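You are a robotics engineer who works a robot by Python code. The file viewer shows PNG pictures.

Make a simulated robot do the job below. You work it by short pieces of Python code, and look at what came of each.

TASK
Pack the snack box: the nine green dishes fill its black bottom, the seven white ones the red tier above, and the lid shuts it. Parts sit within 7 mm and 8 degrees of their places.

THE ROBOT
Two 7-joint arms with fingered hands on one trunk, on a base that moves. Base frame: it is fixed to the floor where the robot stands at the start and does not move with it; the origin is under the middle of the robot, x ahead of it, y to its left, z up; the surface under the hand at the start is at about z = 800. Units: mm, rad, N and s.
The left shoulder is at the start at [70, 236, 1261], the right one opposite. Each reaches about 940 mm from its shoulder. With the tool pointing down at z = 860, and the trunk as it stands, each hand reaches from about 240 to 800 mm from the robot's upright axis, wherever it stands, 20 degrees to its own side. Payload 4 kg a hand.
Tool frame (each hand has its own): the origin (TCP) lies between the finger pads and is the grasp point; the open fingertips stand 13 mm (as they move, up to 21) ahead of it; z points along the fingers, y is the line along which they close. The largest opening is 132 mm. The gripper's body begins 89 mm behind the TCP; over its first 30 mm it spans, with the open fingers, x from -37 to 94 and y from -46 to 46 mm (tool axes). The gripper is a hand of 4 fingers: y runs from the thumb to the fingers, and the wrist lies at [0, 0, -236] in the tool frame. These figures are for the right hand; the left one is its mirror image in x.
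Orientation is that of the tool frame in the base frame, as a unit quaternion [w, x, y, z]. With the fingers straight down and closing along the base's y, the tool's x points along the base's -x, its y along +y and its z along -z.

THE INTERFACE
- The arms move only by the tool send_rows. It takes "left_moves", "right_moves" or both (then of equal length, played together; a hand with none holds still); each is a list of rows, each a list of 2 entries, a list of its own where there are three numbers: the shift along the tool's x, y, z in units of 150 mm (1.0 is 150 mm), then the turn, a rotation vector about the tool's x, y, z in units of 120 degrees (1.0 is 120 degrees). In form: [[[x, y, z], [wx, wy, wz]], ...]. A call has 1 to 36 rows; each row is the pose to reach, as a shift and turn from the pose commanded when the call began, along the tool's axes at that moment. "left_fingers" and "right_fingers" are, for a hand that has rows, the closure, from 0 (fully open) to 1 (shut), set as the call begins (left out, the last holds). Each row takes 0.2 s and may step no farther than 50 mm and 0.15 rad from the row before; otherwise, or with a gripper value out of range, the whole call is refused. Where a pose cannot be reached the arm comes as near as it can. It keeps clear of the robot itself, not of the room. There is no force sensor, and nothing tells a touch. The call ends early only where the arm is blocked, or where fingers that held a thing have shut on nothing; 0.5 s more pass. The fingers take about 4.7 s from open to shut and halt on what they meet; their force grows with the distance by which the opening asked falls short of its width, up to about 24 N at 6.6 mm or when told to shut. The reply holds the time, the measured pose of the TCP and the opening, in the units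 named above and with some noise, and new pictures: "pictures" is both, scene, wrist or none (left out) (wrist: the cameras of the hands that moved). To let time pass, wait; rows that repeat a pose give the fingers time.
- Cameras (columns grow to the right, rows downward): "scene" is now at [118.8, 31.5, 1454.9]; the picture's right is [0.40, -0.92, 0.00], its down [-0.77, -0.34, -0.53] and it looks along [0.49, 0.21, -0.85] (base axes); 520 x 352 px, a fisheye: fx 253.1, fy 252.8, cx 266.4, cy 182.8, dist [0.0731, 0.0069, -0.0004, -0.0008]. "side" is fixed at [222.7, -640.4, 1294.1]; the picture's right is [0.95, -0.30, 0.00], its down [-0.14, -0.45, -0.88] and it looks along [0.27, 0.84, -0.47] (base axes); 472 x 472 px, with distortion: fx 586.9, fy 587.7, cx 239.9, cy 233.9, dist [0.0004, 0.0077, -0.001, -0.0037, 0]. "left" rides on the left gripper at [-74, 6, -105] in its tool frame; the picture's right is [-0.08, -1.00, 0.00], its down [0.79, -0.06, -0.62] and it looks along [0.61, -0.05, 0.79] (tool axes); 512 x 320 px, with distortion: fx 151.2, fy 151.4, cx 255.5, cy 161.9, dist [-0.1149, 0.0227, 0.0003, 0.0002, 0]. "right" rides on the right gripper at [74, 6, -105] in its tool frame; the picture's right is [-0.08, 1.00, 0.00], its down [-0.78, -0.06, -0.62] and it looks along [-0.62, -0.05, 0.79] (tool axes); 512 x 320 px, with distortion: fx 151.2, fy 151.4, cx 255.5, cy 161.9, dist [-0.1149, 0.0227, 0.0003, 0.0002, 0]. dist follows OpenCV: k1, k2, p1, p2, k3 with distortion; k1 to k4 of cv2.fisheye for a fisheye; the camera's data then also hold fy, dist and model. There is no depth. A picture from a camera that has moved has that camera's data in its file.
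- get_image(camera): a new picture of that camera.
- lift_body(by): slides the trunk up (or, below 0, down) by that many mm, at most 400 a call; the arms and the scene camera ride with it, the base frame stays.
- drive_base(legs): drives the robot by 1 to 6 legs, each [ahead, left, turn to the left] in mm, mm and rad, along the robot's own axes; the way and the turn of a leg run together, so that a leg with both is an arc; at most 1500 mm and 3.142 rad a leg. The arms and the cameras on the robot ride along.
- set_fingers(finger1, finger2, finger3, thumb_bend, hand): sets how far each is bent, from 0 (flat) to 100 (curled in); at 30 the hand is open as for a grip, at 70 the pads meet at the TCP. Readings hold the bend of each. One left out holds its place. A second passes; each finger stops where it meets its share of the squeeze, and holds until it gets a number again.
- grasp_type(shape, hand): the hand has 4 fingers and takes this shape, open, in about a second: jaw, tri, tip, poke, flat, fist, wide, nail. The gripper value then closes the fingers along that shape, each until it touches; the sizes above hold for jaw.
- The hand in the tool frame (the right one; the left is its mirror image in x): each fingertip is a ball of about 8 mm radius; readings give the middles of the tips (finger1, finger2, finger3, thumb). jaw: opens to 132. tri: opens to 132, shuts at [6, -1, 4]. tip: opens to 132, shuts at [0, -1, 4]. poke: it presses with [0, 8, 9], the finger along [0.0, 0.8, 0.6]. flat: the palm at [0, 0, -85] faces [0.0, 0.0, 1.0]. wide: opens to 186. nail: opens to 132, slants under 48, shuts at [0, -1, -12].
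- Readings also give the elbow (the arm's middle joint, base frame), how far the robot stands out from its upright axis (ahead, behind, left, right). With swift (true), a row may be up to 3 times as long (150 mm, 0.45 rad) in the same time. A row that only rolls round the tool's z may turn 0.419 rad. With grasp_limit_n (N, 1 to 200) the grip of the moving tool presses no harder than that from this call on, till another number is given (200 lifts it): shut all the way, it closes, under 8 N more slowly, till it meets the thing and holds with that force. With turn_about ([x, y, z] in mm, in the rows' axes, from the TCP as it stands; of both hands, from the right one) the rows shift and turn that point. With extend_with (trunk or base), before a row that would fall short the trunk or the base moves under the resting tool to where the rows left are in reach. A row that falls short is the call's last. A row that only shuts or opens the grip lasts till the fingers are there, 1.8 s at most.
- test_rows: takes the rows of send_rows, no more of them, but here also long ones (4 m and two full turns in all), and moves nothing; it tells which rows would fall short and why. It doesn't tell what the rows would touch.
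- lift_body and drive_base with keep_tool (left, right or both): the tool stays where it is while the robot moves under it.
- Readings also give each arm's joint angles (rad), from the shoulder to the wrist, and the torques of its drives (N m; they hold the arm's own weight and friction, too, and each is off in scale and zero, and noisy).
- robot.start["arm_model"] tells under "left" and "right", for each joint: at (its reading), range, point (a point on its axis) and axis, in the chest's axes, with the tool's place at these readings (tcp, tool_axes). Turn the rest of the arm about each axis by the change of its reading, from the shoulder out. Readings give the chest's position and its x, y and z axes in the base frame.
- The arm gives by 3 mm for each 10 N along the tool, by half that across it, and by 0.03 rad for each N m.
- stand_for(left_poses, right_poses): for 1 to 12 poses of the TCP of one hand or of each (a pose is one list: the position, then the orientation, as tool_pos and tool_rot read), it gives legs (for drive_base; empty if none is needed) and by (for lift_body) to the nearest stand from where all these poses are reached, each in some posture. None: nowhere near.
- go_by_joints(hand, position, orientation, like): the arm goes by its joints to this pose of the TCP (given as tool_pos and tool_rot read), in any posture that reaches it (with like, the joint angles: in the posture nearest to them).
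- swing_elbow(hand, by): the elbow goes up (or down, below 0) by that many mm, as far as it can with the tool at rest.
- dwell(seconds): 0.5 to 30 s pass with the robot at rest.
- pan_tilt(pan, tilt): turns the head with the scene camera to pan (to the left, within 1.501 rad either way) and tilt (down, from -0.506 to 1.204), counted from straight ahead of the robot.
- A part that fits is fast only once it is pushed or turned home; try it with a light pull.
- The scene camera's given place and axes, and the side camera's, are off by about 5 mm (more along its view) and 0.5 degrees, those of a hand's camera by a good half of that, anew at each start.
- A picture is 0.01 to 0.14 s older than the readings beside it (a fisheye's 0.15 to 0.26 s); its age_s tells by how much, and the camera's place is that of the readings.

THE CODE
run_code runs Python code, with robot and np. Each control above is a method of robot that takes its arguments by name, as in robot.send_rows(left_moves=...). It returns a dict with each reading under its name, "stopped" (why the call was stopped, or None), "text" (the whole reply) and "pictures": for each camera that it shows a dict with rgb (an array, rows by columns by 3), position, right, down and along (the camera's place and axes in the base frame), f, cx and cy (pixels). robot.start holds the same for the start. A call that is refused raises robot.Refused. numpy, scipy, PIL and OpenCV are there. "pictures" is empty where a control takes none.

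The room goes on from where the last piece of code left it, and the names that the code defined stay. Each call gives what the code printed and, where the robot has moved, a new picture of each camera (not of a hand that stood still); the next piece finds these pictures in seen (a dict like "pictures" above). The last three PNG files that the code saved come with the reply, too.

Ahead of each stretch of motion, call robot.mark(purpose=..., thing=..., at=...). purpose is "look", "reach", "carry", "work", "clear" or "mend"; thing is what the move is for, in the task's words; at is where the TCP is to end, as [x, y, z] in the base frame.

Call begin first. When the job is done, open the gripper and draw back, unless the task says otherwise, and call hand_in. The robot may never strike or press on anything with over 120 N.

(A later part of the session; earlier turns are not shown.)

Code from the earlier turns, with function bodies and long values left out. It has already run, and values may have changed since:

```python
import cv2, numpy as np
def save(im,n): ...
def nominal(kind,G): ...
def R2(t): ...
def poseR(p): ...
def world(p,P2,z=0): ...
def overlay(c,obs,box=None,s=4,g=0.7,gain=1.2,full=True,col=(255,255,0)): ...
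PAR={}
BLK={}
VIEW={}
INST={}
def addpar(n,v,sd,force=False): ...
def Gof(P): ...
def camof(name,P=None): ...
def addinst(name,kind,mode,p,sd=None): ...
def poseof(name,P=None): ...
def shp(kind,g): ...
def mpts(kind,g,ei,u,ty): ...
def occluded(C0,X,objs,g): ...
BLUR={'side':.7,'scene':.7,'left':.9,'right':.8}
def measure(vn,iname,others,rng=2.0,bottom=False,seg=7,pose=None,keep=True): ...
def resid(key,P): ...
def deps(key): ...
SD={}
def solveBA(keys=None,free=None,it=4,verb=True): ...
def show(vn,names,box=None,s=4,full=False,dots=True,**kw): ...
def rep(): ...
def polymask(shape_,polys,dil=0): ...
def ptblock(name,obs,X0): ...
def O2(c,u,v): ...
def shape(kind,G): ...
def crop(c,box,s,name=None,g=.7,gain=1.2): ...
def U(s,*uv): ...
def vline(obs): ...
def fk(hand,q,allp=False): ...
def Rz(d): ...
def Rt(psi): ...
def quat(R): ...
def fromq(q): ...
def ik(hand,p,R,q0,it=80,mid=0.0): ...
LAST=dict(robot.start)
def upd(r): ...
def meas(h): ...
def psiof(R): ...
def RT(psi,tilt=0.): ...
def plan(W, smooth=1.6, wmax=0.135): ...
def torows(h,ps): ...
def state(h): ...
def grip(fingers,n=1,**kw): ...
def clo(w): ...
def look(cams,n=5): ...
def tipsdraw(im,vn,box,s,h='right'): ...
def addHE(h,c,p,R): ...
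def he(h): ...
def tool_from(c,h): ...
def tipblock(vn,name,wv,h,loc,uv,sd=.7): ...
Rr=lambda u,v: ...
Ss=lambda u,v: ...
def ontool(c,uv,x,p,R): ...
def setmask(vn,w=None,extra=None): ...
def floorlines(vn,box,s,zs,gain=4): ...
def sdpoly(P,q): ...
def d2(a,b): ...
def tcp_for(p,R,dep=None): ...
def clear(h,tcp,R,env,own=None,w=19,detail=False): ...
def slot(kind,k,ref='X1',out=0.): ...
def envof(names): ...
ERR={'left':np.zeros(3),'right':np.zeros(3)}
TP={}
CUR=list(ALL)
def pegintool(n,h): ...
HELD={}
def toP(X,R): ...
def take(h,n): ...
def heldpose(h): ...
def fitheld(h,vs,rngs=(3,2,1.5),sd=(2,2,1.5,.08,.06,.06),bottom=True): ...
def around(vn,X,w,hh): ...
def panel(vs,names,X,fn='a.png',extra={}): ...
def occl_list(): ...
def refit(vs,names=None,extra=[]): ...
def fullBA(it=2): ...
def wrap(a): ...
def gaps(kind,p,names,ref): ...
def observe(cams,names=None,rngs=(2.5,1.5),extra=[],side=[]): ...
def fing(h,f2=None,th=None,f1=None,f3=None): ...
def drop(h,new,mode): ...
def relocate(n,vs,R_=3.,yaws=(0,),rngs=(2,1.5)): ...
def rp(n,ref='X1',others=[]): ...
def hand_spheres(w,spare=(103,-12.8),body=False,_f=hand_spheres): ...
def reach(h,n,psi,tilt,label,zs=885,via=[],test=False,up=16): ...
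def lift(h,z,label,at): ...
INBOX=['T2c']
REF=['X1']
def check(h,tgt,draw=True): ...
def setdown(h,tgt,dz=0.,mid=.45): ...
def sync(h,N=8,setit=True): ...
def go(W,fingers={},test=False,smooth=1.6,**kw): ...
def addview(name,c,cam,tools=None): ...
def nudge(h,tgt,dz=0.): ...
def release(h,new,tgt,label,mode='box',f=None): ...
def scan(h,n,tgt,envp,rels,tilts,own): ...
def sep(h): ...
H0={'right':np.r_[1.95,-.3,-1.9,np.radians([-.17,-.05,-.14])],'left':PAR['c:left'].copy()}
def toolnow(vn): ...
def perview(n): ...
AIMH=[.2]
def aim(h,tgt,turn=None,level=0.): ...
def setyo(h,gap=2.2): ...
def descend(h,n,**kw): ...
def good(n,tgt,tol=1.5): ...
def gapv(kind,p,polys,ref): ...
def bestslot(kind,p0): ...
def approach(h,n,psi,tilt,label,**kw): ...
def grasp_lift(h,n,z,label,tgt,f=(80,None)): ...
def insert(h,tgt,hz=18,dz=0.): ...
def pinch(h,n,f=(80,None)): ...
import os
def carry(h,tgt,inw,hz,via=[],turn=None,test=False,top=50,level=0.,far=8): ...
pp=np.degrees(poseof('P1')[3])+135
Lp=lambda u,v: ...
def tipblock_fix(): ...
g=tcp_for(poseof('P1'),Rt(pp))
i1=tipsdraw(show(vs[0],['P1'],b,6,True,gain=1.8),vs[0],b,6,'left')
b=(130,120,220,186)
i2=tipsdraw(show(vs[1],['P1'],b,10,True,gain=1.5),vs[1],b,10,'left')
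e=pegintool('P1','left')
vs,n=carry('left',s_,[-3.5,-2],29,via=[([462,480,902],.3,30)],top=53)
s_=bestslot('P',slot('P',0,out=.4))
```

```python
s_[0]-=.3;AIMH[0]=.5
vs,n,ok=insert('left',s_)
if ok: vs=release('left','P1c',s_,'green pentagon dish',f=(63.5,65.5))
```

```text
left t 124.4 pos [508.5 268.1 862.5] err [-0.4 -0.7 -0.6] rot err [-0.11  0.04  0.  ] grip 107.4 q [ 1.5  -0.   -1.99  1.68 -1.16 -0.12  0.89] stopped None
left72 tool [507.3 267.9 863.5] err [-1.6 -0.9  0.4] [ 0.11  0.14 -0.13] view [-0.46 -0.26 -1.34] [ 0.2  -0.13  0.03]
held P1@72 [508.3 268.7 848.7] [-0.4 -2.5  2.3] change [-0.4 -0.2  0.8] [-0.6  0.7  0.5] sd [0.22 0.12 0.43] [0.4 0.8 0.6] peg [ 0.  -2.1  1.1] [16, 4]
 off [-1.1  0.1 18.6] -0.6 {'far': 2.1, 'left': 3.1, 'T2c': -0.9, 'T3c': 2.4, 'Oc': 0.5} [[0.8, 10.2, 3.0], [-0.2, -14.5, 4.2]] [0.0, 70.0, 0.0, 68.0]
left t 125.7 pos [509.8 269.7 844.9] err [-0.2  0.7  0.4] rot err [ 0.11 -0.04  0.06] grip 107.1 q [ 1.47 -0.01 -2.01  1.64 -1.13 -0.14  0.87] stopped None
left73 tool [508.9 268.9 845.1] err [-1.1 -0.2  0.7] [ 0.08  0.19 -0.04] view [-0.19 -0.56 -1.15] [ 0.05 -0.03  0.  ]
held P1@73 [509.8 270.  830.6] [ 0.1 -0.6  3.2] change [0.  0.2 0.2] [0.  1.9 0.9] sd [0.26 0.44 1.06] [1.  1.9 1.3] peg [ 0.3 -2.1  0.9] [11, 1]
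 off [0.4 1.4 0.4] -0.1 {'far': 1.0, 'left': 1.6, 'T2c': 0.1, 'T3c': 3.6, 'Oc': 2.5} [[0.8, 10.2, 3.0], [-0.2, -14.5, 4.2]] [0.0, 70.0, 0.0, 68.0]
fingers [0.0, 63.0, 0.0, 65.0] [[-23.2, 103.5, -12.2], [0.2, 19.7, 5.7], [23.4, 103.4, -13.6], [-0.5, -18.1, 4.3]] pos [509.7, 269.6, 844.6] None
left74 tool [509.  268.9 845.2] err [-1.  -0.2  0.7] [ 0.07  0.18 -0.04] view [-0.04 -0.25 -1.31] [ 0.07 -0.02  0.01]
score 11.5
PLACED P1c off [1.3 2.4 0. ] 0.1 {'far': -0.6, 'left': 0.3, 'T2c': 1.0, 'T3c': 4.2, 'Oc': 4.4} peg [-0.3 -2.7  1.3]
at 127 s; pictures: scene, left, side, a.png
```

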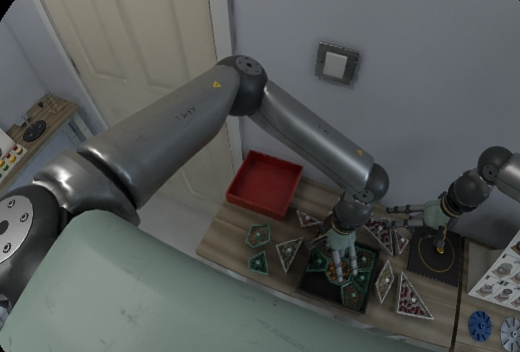

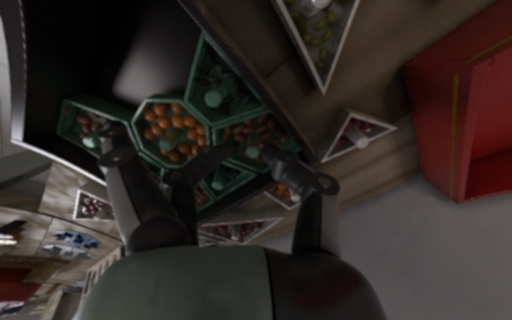

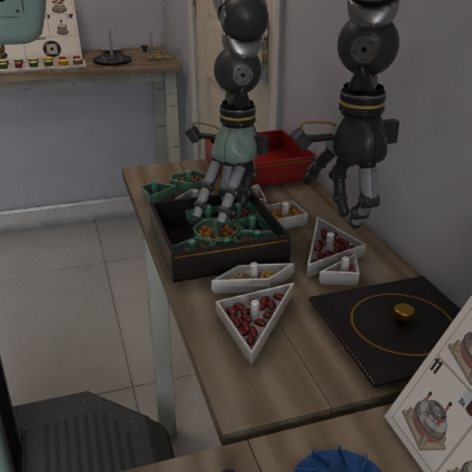

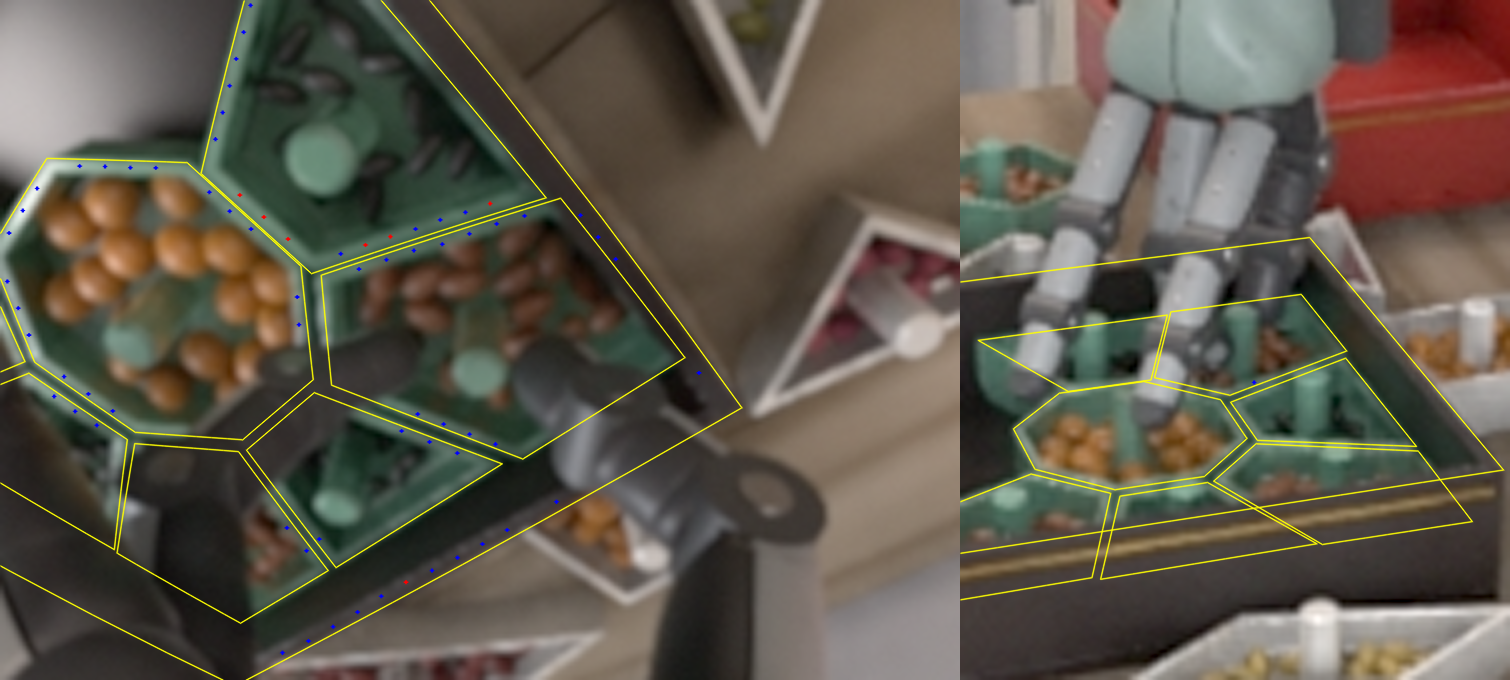

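```python
def renew(n,vs,R_=1.5):
    new=n[:-1]+chr(ord(n[-1])+1);addinst(new,INST[n]['kind'],INST[n]['mode'],poseof(n),[3,3,.06])
    for v in vs: BLK.pop((v,n),None)
    CUR[CUR.index(n)]=new
    if n in INBOX: INBOX[INBOX.index(n)]=new
    relocate(new,vs,R_);rp(new,REF[0],INBOX);return new
renew('T2c',['left72','left73','left74','side74'])
s_=bestslot('T',slot('T',2,out=.4))
if approach('left','T1',np.degrees(poseof('T1')[3])+194,0,'green trapezoid dish'):
    grasp_lift('left','T1',885,'green trapezoid dish',s_,f=(80,67.5));os.remove('b.png')
```

```text
T2d [456.5 279.3 830.1] [90.1  0.   0. ] {'left': 1.8, 'Oc': 1.2, 'P1c': 1.7}
slot shift [0.1 0.6 0. ] {'near': 1.4, 'P4c': 2.5, 'Oc': 2.2}
left t 130.1 pos [387.9 436.9 857. ] err [-0.3  1.3 -0.8] rot err [ 0.21 -0.09  0.13] grip 110.1 q [ 1.48  0.4  -2.15  2.3  -1.14 -0.46  1.08] stopped None
left75 tool [386.5 436.2 858.3] err [-1.7  0.5  0.5] [ 0.25  0.05 -0.06] view [ 0.18 -0.28 -1.45] [ 0.15 -0.21  0.1 ]
[388.8  436.26 823.01  -1.01] [ 1.7 -1.6 21.6]
left t 131.1 pos [390.2 435.8 838.6] err [0.3 0.7 1.3] rot err [0.26 0.02 0.13] grip 110.1 q [ 1.44  0.4  -2.17  2.25 -1.11 -0.49  1.02] stopped None
left76 tool [389.3 435.8 838.7] err [-0.6  0.7  1.4] [ 0.28  0.07 -0.07] view [ 0.45 -0.16 -0.41] [ 0.11 -0.21  0.11]
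 peg [-0.7 -0.   2. ] [[0.2, 19.7, 5.7], [-0.5, -18.1, 4.3]]
fingers [0.0, 70.0, 0.0, 67.0] [[-23.2, 103.5, -12.2], [0.3, 9.4, 1.3], [23.4, 103.4, -13.6], [-0.4, -14.8, 4.3]] pos [390.4, 436.0, 838.8] None
left77 tool [389.5 436.  839. ] err [-0.4  0.9  1.7] [ 0.3  0.  -0.1] view [ 0.46 -0.24 -0.35] [ 0.09 -0.21  0.11]
 sep 24.2
held T1@77 [390.3 437.5 823.3] [-58.6  -0.7   0.2] change [1.4 1.2 0.3] [-1.  -0.7  0.2] sd [0.18 0.15 0.29] [0.7 0.6 0.7] peg [-0.5 -1.8  2. ] [8, 4]
left t 134.5 pos [390.5 435.9 885.1] err [0.6 0.8 0.1] rot err [ 0.11 -0.04  0.13] grip 107.0 q [ 1.53  0.4  -2.1   2.36 -1.19 -0.4   1.13] stopped None
left78 tool [390.  434.4 885.2] err [ 0.  -0.7  0.2] [ 0.27  0.08 -0.03] view [ 0.91  0.52 -1.34] [ 0.14 -0.05  0.09]
[[0.3, 9.4, 1.3], [-0.4, -14.8, 4.3]]
held T1@78 [389.9 435.5 869.5] [-57.6  -0.9   3.2] change [-0.8 -0.5  0. ] [ 1.  -0.2  2.9] sd [0.26 0.22 0.35] [1.  1.  0.9] peg [-0.3 -1.5  2. ] [6, 8]
 sep 24.2
at 135 s; pictures: scene, left, side, a.png
```

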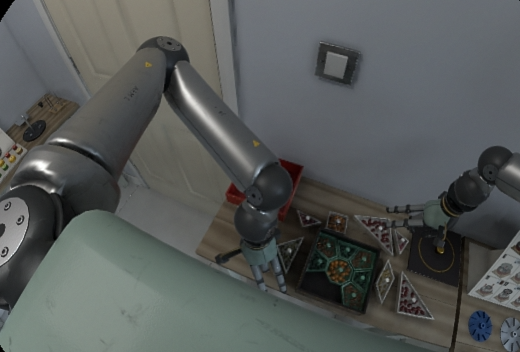

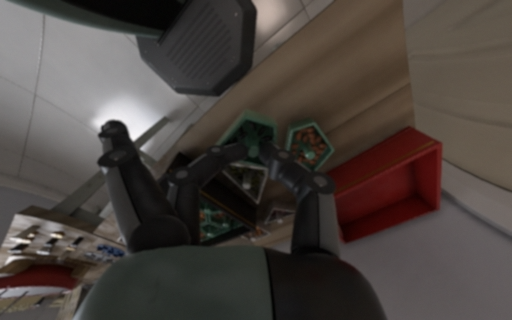

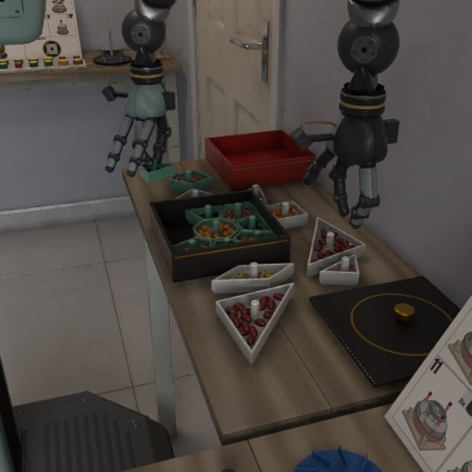

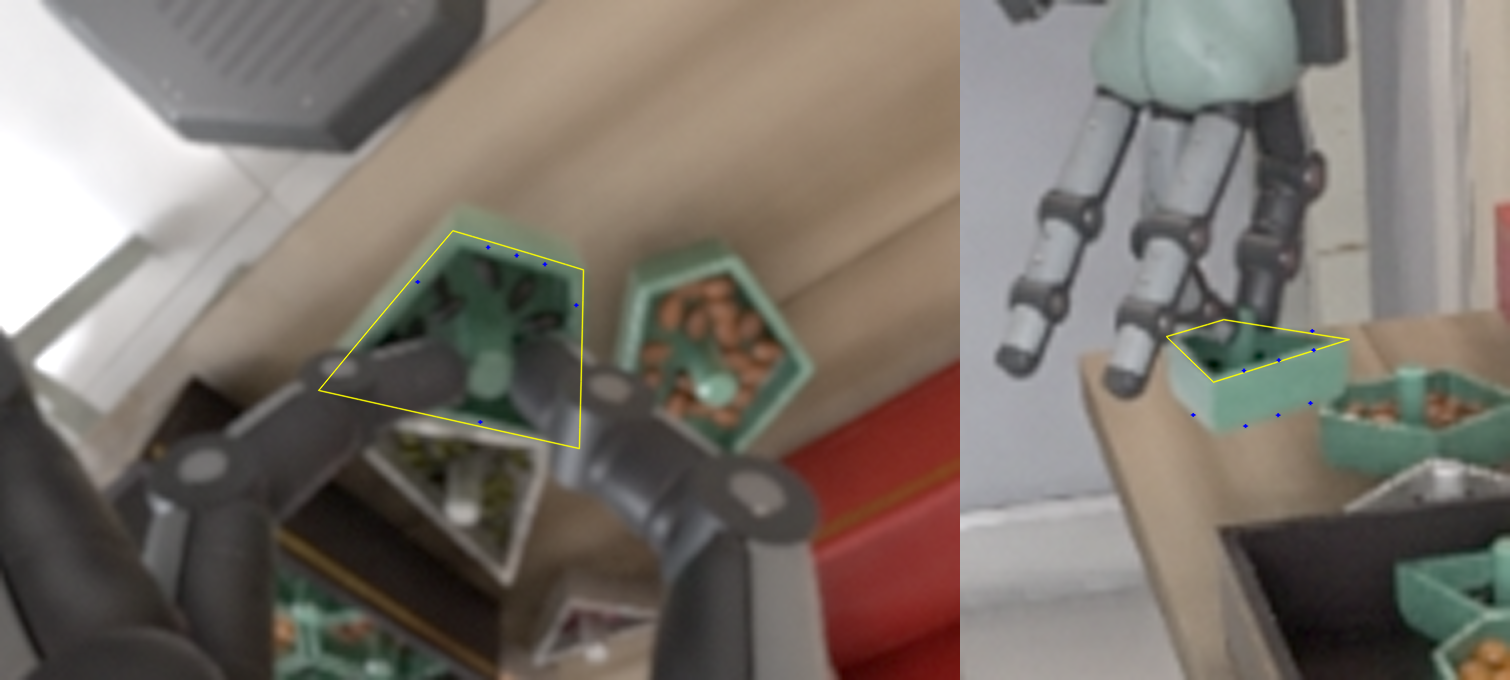

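```python
vs,n=carry('left',s_,[3.5,1.5],28,via=[([402,385,902],.25,26)],top=53,turn=-122)
s_=bestslot('T',slot('T',2,out=.4));s_[1]-=.3
if np.linalg.norm((poseof(n)-s_)[:2])<6 and HELD['left']['t'][2]<17.5:
    vs,n,ok=insert('left',s_)
    if ok: vs=release('left','T1c',s_,'green trapezoid dish',f=(64,66.3))
```

```text
left t 139.0 pos [391.5 216.6 875.2] err [-0.9 -0.7  1.4] rot err [-0.21 -0.14  0.06] grip 106.9 q [ 1.58 -0.26 -2.04  1.86 -1.12 -0.13 -0.8 ] stopped None
left79 tool [391.7 216.7 875.1] err [-0.7 -0.7  1.3] [ 0.05 -0.11 -0.06] view [ 0.56  0.07 -1.65] [-0.11 -0.21 -0.09]
held T1@79 [392.3 215.7 858.6] [-180.5    2.6   -1. ] change [-0.2 -0.5 -0.8] [-0.6 -0.7 -0.3] sd [0.19 0.21 0.3 ] [0.8 1.1 1. ] peg [-0.  -1.7  2.8] [7, 9]
 off [ 2.4 -0.2 28.5] -0.6 {'near': 3.6, 'P4c': 1.7, 'Oc': -0.4} [[0.3, 9.4, 1.3], [-0.4, -14.8, 4.3]] [0.0, 70.0, 0.0, 67.0]
slot shift [ 0.1  0.5 -0. ] {'near': 1.4, 'P4c': 2.5, 'Oc': 2.2}
left t 140.7 pos [390.2 217.4 863.8] err [0.4 0.7 0.5] rot err [ 0.01 -0.11 -0.19] grip 106.9 q [ 1.51 -0.24 -2.02  1.83 -1.17 -0.17 -0.83] stopped None
left80 tool [389.5 216.7 864.2] err [-0.3  0.   0.9] [ 0.09 -0.05 -0.16] view [ 0.53  1.69 -0.25] [-0.12 -0.15 -0.08]
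held T1@80 [390.4 216.  848.1] [179.9   3.7  -1.6] change [0.2 0.2 0.4] [-0.1  1.1 -0.6] sd [0.17 0.22 0.38] [0.8 1.3 1.2] peg [-0.1 -1.7  2.4] [6, 5]
 off [ 0.4  0.4 18. ] -0.2 {'near': 2.1, 'P4c': 3.0, 'Oc': 1.5} [[0.3, 9.4, 1.3], [-0.4, -14.8, 4.3]] [0.0, 70.0, 0.0, 67.0]
left t 142.2 pos [388.1 215.5 845.4] err [-1.2 -0.4  0.2] rot err [ 0.01 -0.11 -0.31] grip 106.6 q [ 1.48 -0.25 -2.05  1.8  -1.14 -0.19 -0.85] stopped None
left81 tool [388.8 216.4 846. ] err [-0.5  0.5  0.7] [ 0.05 -0.05 -0.29] view [-0.54 -0.31 -1.65] [-0.15 -0.24 -0.17]
held T1@81 [389.4 215.4 829.9] [179.5   0.8  -1.2] change [-0.3 -0.2 -0.1] [-0.4 -2.8  0.4] sd [0.34 0.32 0.83] [1.3 2.2 1.6] peg [ 0.  -1.2  2.4] [6, 2]
 off [-0.6 -0.2 -0.3] -0.6 {'near': 0.7, 'P4c': 2.2, 'Oc': 2.6} [[0.3, 9.4, 1.3], [-0.4, -14.8, 4.3]] [0.0, 70.0, 0.0, 68.0]
fingers [0.0, 65.0, 0.0, 66.0] [[-23.2, 103.5, -12.2], [-0.1, 18.1, 4.6], [23.4, 103.4, -13.6], [-0.6, -16.6, 3.2]] pos [388.5, 215.3, 844.9] None
left82 tool [389.2 216.2 845.5] err [-0.1  0.3  0.3] [ 0.08 -0.03 -0.27] view [-0.6  -0.48 -1.68] [-0.15 -0.25 -0.17]
score 6.4
PLACED T1c off [-0.  -0.8  0. ] -1.8 {'near': 0.3, 'P4c': 1.0, 'Oc': 1.9} peg [-0.4 -1.6  1.7]
at 143 s; pictures: scene, left, side, a.png
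```

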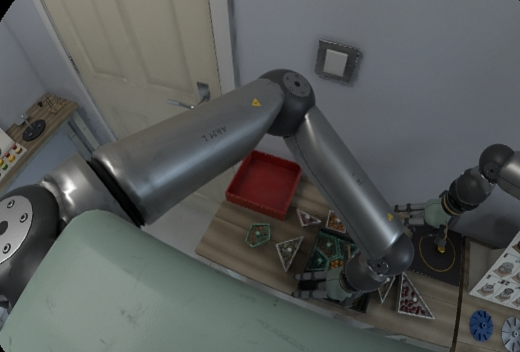

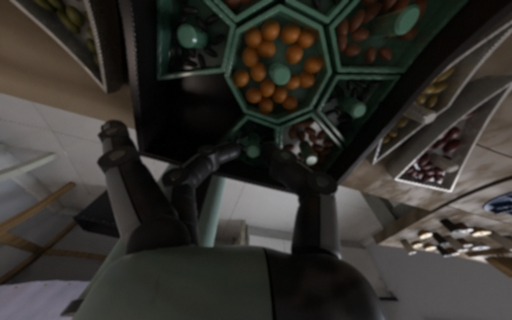

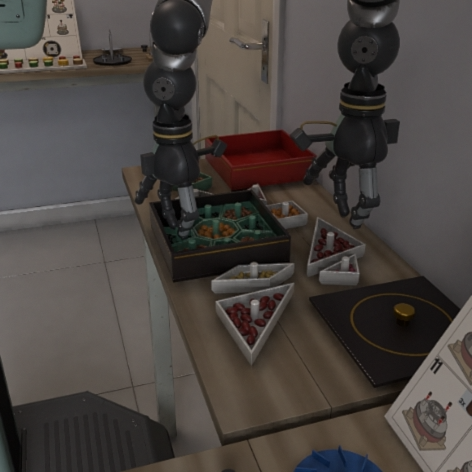

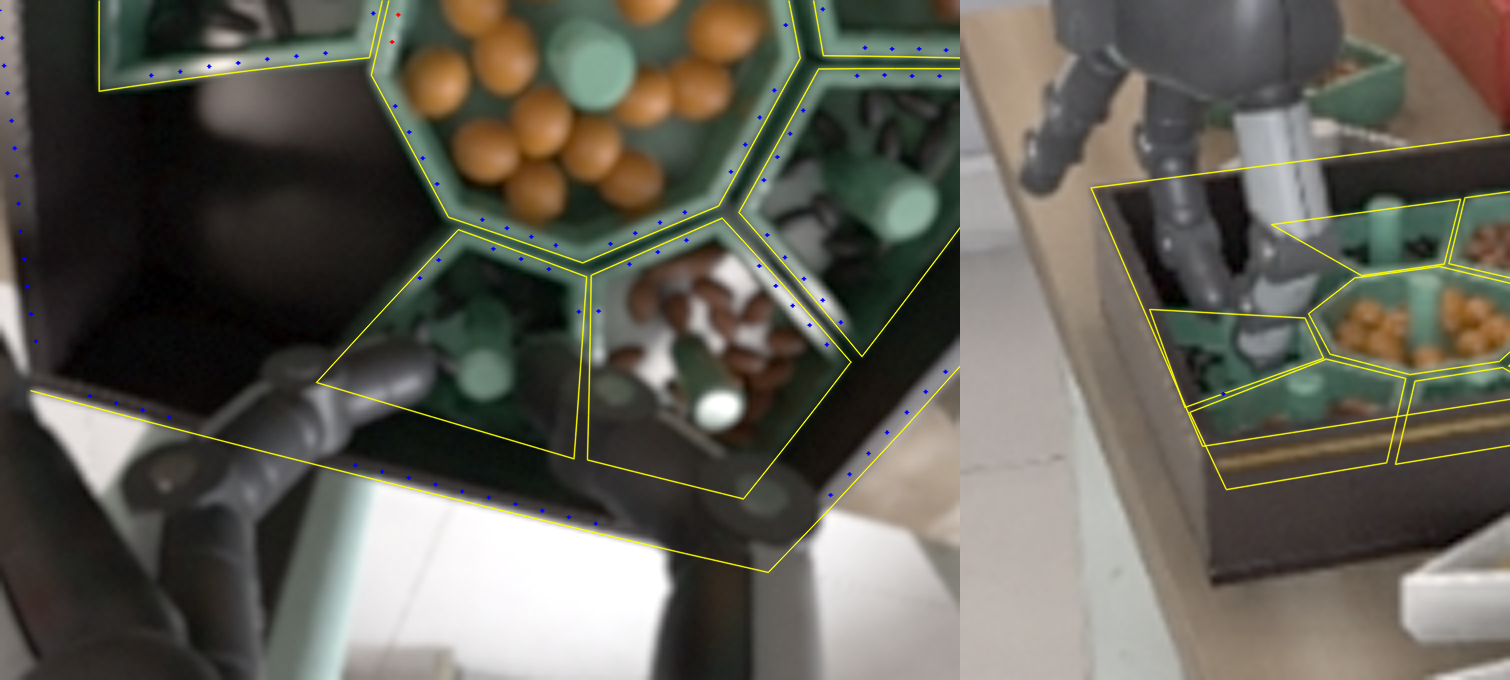

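```python
DEP=4.2
s_=bestslot('P',slot('P',1,out=.4))
if approach('left','P2',np.degrees(poseof('P2')[3])+69,0,'green pentagon dish'):
    grasp_lift('left','P2',885,'green pentagon dish',s_,f=(80,68));os.remove('b.png')
```

```text
slot shift [0.1 0.3 0. ] {'left': 1.2, 'near': 1.6, 'T2d': 4.2, 'Oc': 1.8, 'T1c': 2.2}
left t 146.6 pos [464.9 469.4 858. ] err [-0.7  0.   0.9] rot err [-0.01  0.11  0.18] grip 108.4 q [ 1.6   0.54 -2.19  2.17 -1.03 -0.31 -1.49] stopped None
left83 tool [463.6 470.8 858.1] err [-2.   1.4  1. ] [0.03 0.03 0.24] view [-1.41  0.95 -0.52] [ 0.02 -0.03 -0.1 ]
[465.51 470.06 823.01  -1.1 ] [-1.9 -1.  21.4]
left t 147.7 pos [467.4 466.7 836.5] err [-0.2 -1.2  0.4] rot err [-0.01  0.23  0.18] grip 108.4 q [ 1.55  0.52 -2.21  2.11 -1.   -0.33 -1.53] stopped None
left84 tool [466.7 468.8 836.8] err [-0.9  0.9  0.7] [0.1  0.07 0.22] view [-1.66  1.33 -0.21] [-0.06 -0.14 -0.17]
 peg [1.1 1.4 0.1] [[0.2, 18.1, 5.3], [-0.6, -16.6, 3.2]]
fingers [0.0, 68.0, 0.0, 68.0] [[-23.2, 103.5, -12.2], [0.5, 12.3, 4.0], [23.4, 103.4, -13.6], [0.1, -12.9, 3.9]] pos [467.4, 466.6, 836.4] None
left85 tool [466.8 468.8 837. ] err [-0.9  0.9  0.9] [0.09 0.04 0.23] view [-1.73  1.57 -0.45] [-0.04 -0.17 -0.19]
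 sep 25.2
held P2@85 [465.7 468.2 823.2] [-64.2   1.1  -0.5] change [ 0.3 -2.6  0.2] [-1.2  1.1 -0.5] sd [0.11 0.1  0.19] [0.3 0.5 0.3] peg [ 1.3 -0.7  0.1] [19, 7]
left t 150.4 pos [467.1 468.6 884.1] err [-0.5  0.7 -0.9] rot err [-0.12  0.11  0.18] grip 104.3 q [ 1.65  0.55 -2.15  2.21 -1.08 -0.26 -1.46] stopped None
left86 tool [467.4 469.7 885.5] err [-0.3  1.8  0.5] [-0.02  0.01  0.22] view [-0.51  2.36  0.23] [-0.1  -0.1  -0.13]
[[0.3, 13.2, 4.3], [0.4, -11.4, 3.1]]
held P2@86 [466.2 469.7 872.4] [-64.7  -1.1  -0.7] change [-0.1  0.6  0.6] [-0.4 -2.1 -0.1] sd [0.12 0.11 0.2 ] [0.3 0.6 0.3] peg [ 1.3  0.4 -0.6] [19, 10]
 sep 24.6
at 150 s; pictures: scene, left, side, a.png
```

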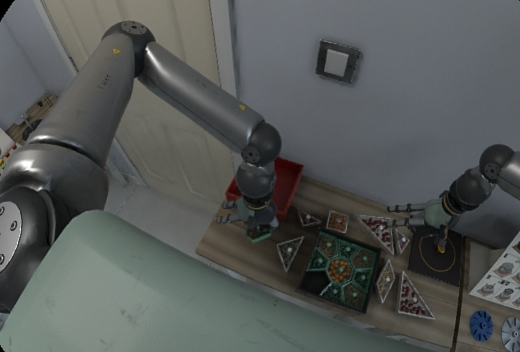

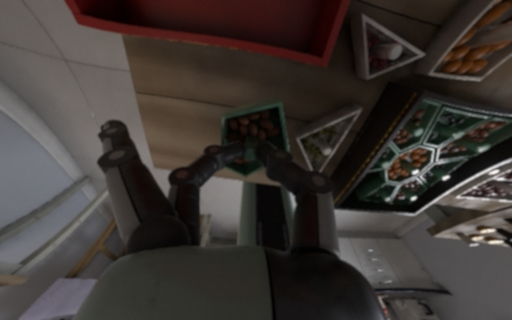

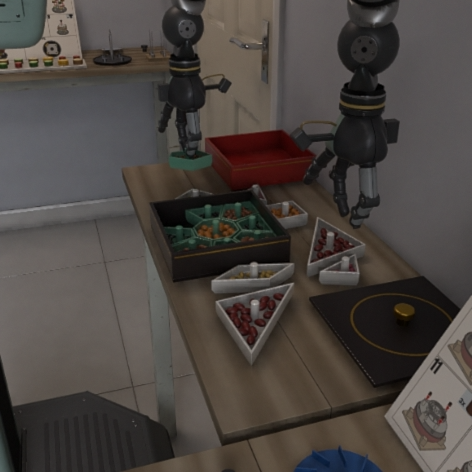

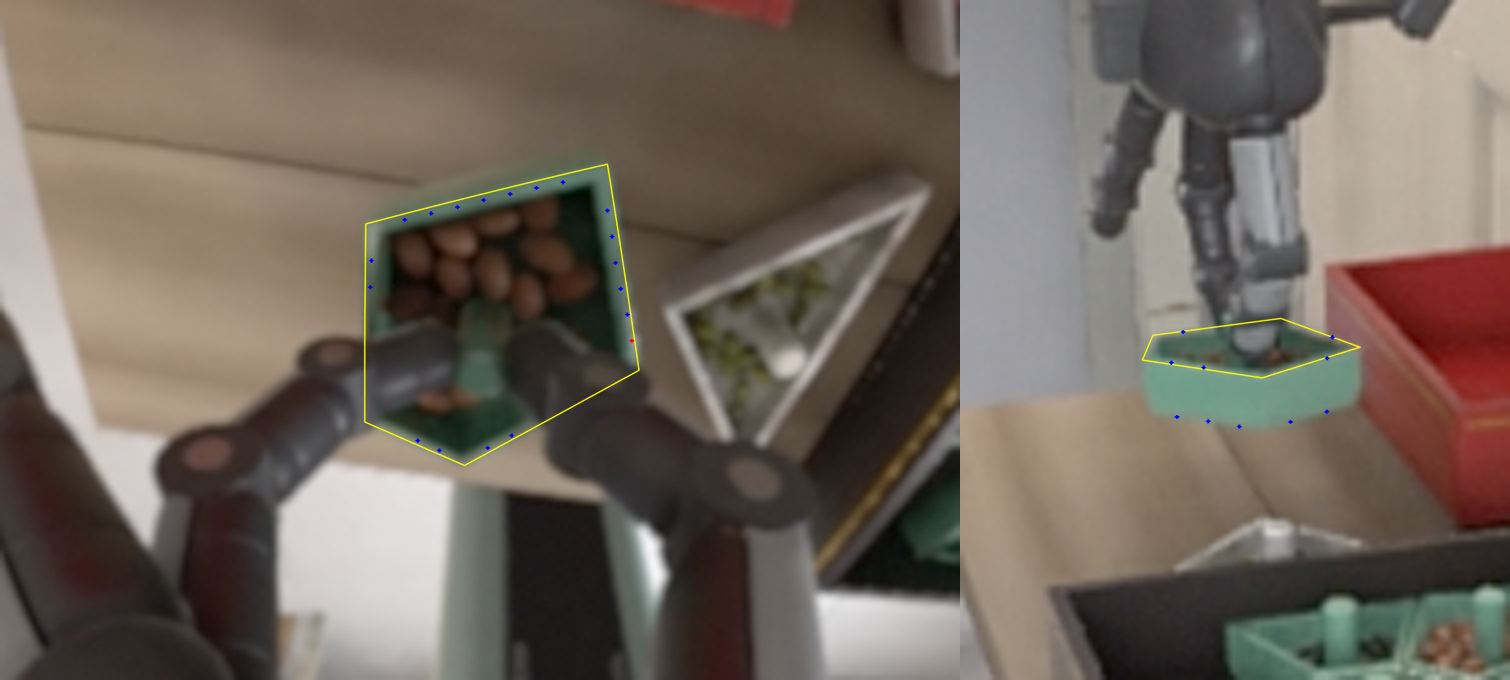

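```python
vs,n=carry('left',s_,[3,-3],28,via=[([455,425,899],.25,26)],top=52,turn=154)
s_=bestslot('P',slot('P',1,out=.4));g,ps,tl=aim('left',s_);print(clear('left',g,RT(ps,tl),envof(CUR),w=16))
if np.linalg.norm((poseof(n)-s_)[:2])<7:
    vs,n,ok=insert('left',s_)
    if ok: vs=release('left','P2c',s_,'green pentagon dish',f=(63,67))
```

```text
left t 155.4 pos [400.7 267.6 872.1] err [-1.2  0.3  0.8] rot err [ 0.    0.   -0.07] grip 104.3 q [ 1.5  -0.08 -1.99  1.97 -1.21 -0.22  1.69] stopped None
left87 tool [400.6 266.8 872.2] err [-1.3 -0.5  0.9] [-0.06  0.14 -0.03] view [-0.4  -0.53 -1.42] [-0.07 -0.09  0.01]
held P2@87 [401.  266.1 859.6] [89.8  2.9 -0.7] change [-0.6 -0.2  0.5] [ 0.   1.6 -0.9] sd [0.13 0.09 0.3 ] [0.3 0.8 0.3] peg [ 0.7  1.3 -1.1] [19, 6]
 off [ 1.1 -4.  29.5] -0.2 {'left': 4.6, 'near': 2.8, 'T2d': 4.3, 'Oc': -1.4, 'T1c': -0.7} [[0.3, 13.2, 4.3], [0.4, -11.4, 3.1]] [0.0, 68.0, 0.0, 68.0]
slot shift [ 0.2  0.4 -0. ] {'left': 1.1, 'near': 1.6, 'T2d': 4.0, 'Oc': 1.8, 'T1c': 2.0}
(1.7, 'X1', 1)
left t 156.7 pos [399.7 270.9 860.2] err [-1.   0.   0.4] rot err [ 0.   0.  -0.3] grip 104.3 q [ 1.48 -0.07 -2.01  1.96 -1.19 -0.25  1.67] stopped None
left88 tool [400.  270.7 860.6] err [-0.7 -0.2  0.8] [-0.11  0.04 -0.26] view [-0.3  0.2 -1.5] [-0.07 -0.1  -0.02]
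held P2@88 [400.8 269.9 847.6] [90.2  2.6 -0.8] change [ 0.3  0.  -0.3] [ 0.3 -0.2 -0. ] sd [0.22 0.1  0.35] [0.3 1.  0.4] peg [ 1.   1.1 -0.7] [16, 4]
 off [ 0.8 -0.3 17.5] 0.1 {'left': 0.9, 'near': 2.6, 'T2d': 3.1, 'Oc': 1.3, 'T1c': 2.4} [[0.3, 13.2, 4.3], [0.4, -11.4, 3.1]] [0.0, 68.0, 0.0, 68.0]
left t 158.0 pos [399.2 270.2 842.3] err [-0.8 -0.5 -0. ] rot err [-0.09  0.13  0.01] grip 104.3 q [ 1.44 -0.08 -2.04  1.92 -1.17 -0.27  1.64] stopped None
left89 tool [399.5 270.4 842.7] err [-0.5 -0.3  0.4] [-0.09  0.09 -0.14] view [ 0.17  0.72 -0.51] [-0.13 -0.03  0.  ]
held P2@89 [403.4 268.6 829.8] [91.5  1.6 -1.1] change [ 3.1 -1.  -0. ] [ 1.3 -1.  -0.4] sd [0.66 0.46 1.16] [1.2 2.9 2.7] peg [ 4.1  0.8 -0.7] [5, 1]
 off [ 3.5 -1.6 -0.4] 1.5 {'left': 2.0, 'near': 4.5, 'T2d': 0.6, 'Oc': -2.0, 'T1c': 1.7} [[0.3, 13.2, 4.3], [0.4, -11.4, 3.1]] [0.0, 68.0, 0.0, 68.0]
at 158 s; pictures: scene, left, side, a.png
```

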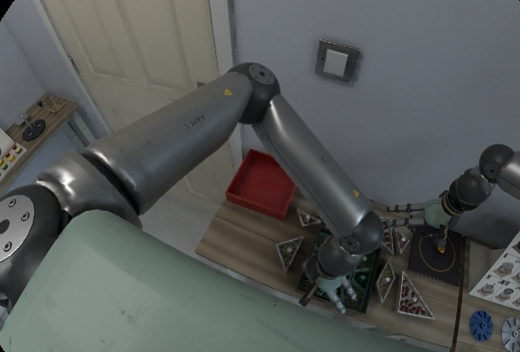

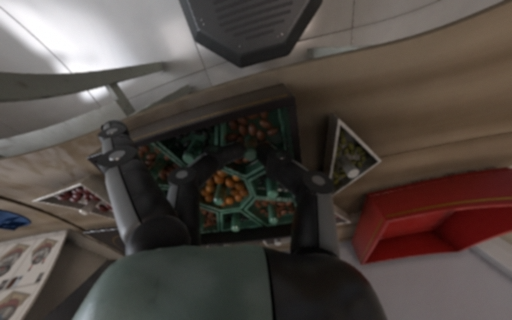

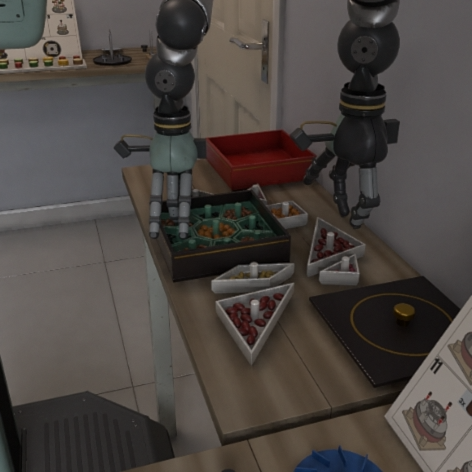

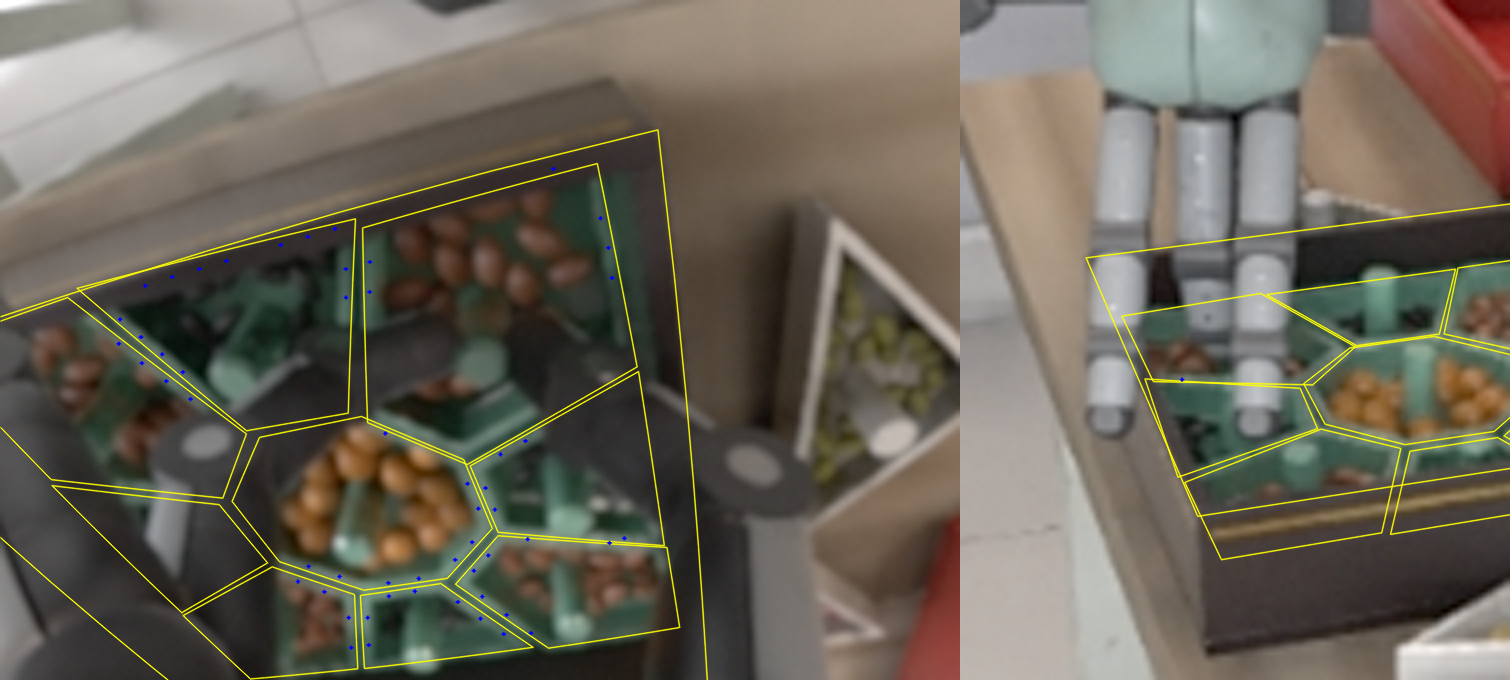

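```python
HELD['left']['t'][0]-=3.1
vs=release('left','P2c',s_,'green pentagon dish',f=(63,67))
fullBA();print(poseof('X1'),poseof('X2'))
# look at the tier's foot and the lid's underside
b=(195,120,325,200);i1=show('side0',['X2'],b,11,False,False,gain=2.5);save(i1,'b.png')
i2=np.hstack([crop(VIEW['right50']['c'],(270,0,440,210),4,gain=3),crop(VIEW['left84']['c'],(120,0,400,210),4,gain=3)]);save(i2,'c.png')
```

```text
fingers [0.0, 63.0, 0.0, 66.0] [[-23.2, 103.5, -12.2], [-0.1, 20.5, 4.8], [23.4, 103.4, -13.6], [-0.1, -15.2, 3.5]] pos [399.1, 270.3, 842.5] None
left90 tool [399.5 270.6 842.8] err [-0.5 -0.1  0.5] [-0.11  0.08 -0.16] view [ 0.24  0.68 -0.39] [-0.14 -0.04  0.01]
score 9.8
PLACED P2c off [-0.3 -2.   0. ] 1.6 {'left': 2.6, 'near': 0.4, 'T2d': 4.5, 'Oc': 0.3, 'T1c': -0.5} peg [ 0.9  2.2 -1. ]
n 15950 med|r| 0.43 out 0.01
G {'L': 179.76, 'd': 1.14, 'a': 37.93, 'h': 23.17, 'W': 192.06, 'H': 50.26, 'tw': 5.5, 't': 2.7, 'cb': 2.23} [0.12 0.01 0.03 0.2  0.1  0.2  0.   0.   0.15]
Z [799.48   7.13   4.06  50.    54.  ] [0.4  0.02 0.02 4.   5.  ]
scene [5.12 0.87 1.33] [ 0.3   0.56 -0.12] sd [0.51 0.54 0.53] [0.05 0.05 0.05]
side [1.24 3.55 4.91] [ 0.17  0.02 -0.07] sd [0.59 0.4  0.61] [0.02 0.05 0.03]
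left [ 3.67  1.36 -2.78] [ 0.05  0.22 -0.13] sd [0.2  0.21 0.31] [0.03 0.03 0.04]
right [ 1.2  -0.87 -2.09] [-0.21 -0.13 -0.07] sd [0.19 0.25 0.31] [0.02 0.03 0.03]
st [ 0.1  -0.04  0.17] [ 0.01 -0.01 -0.03]
[454.4743492  215.05999215 849.74666175  -0.0000531    0.           0.        ] [637.13988156 518.96375561 853.81082247   0.02817766   0.           0.        ]
at 159 s; pictures: scene, left, side, a.png, b.png, c.png
```

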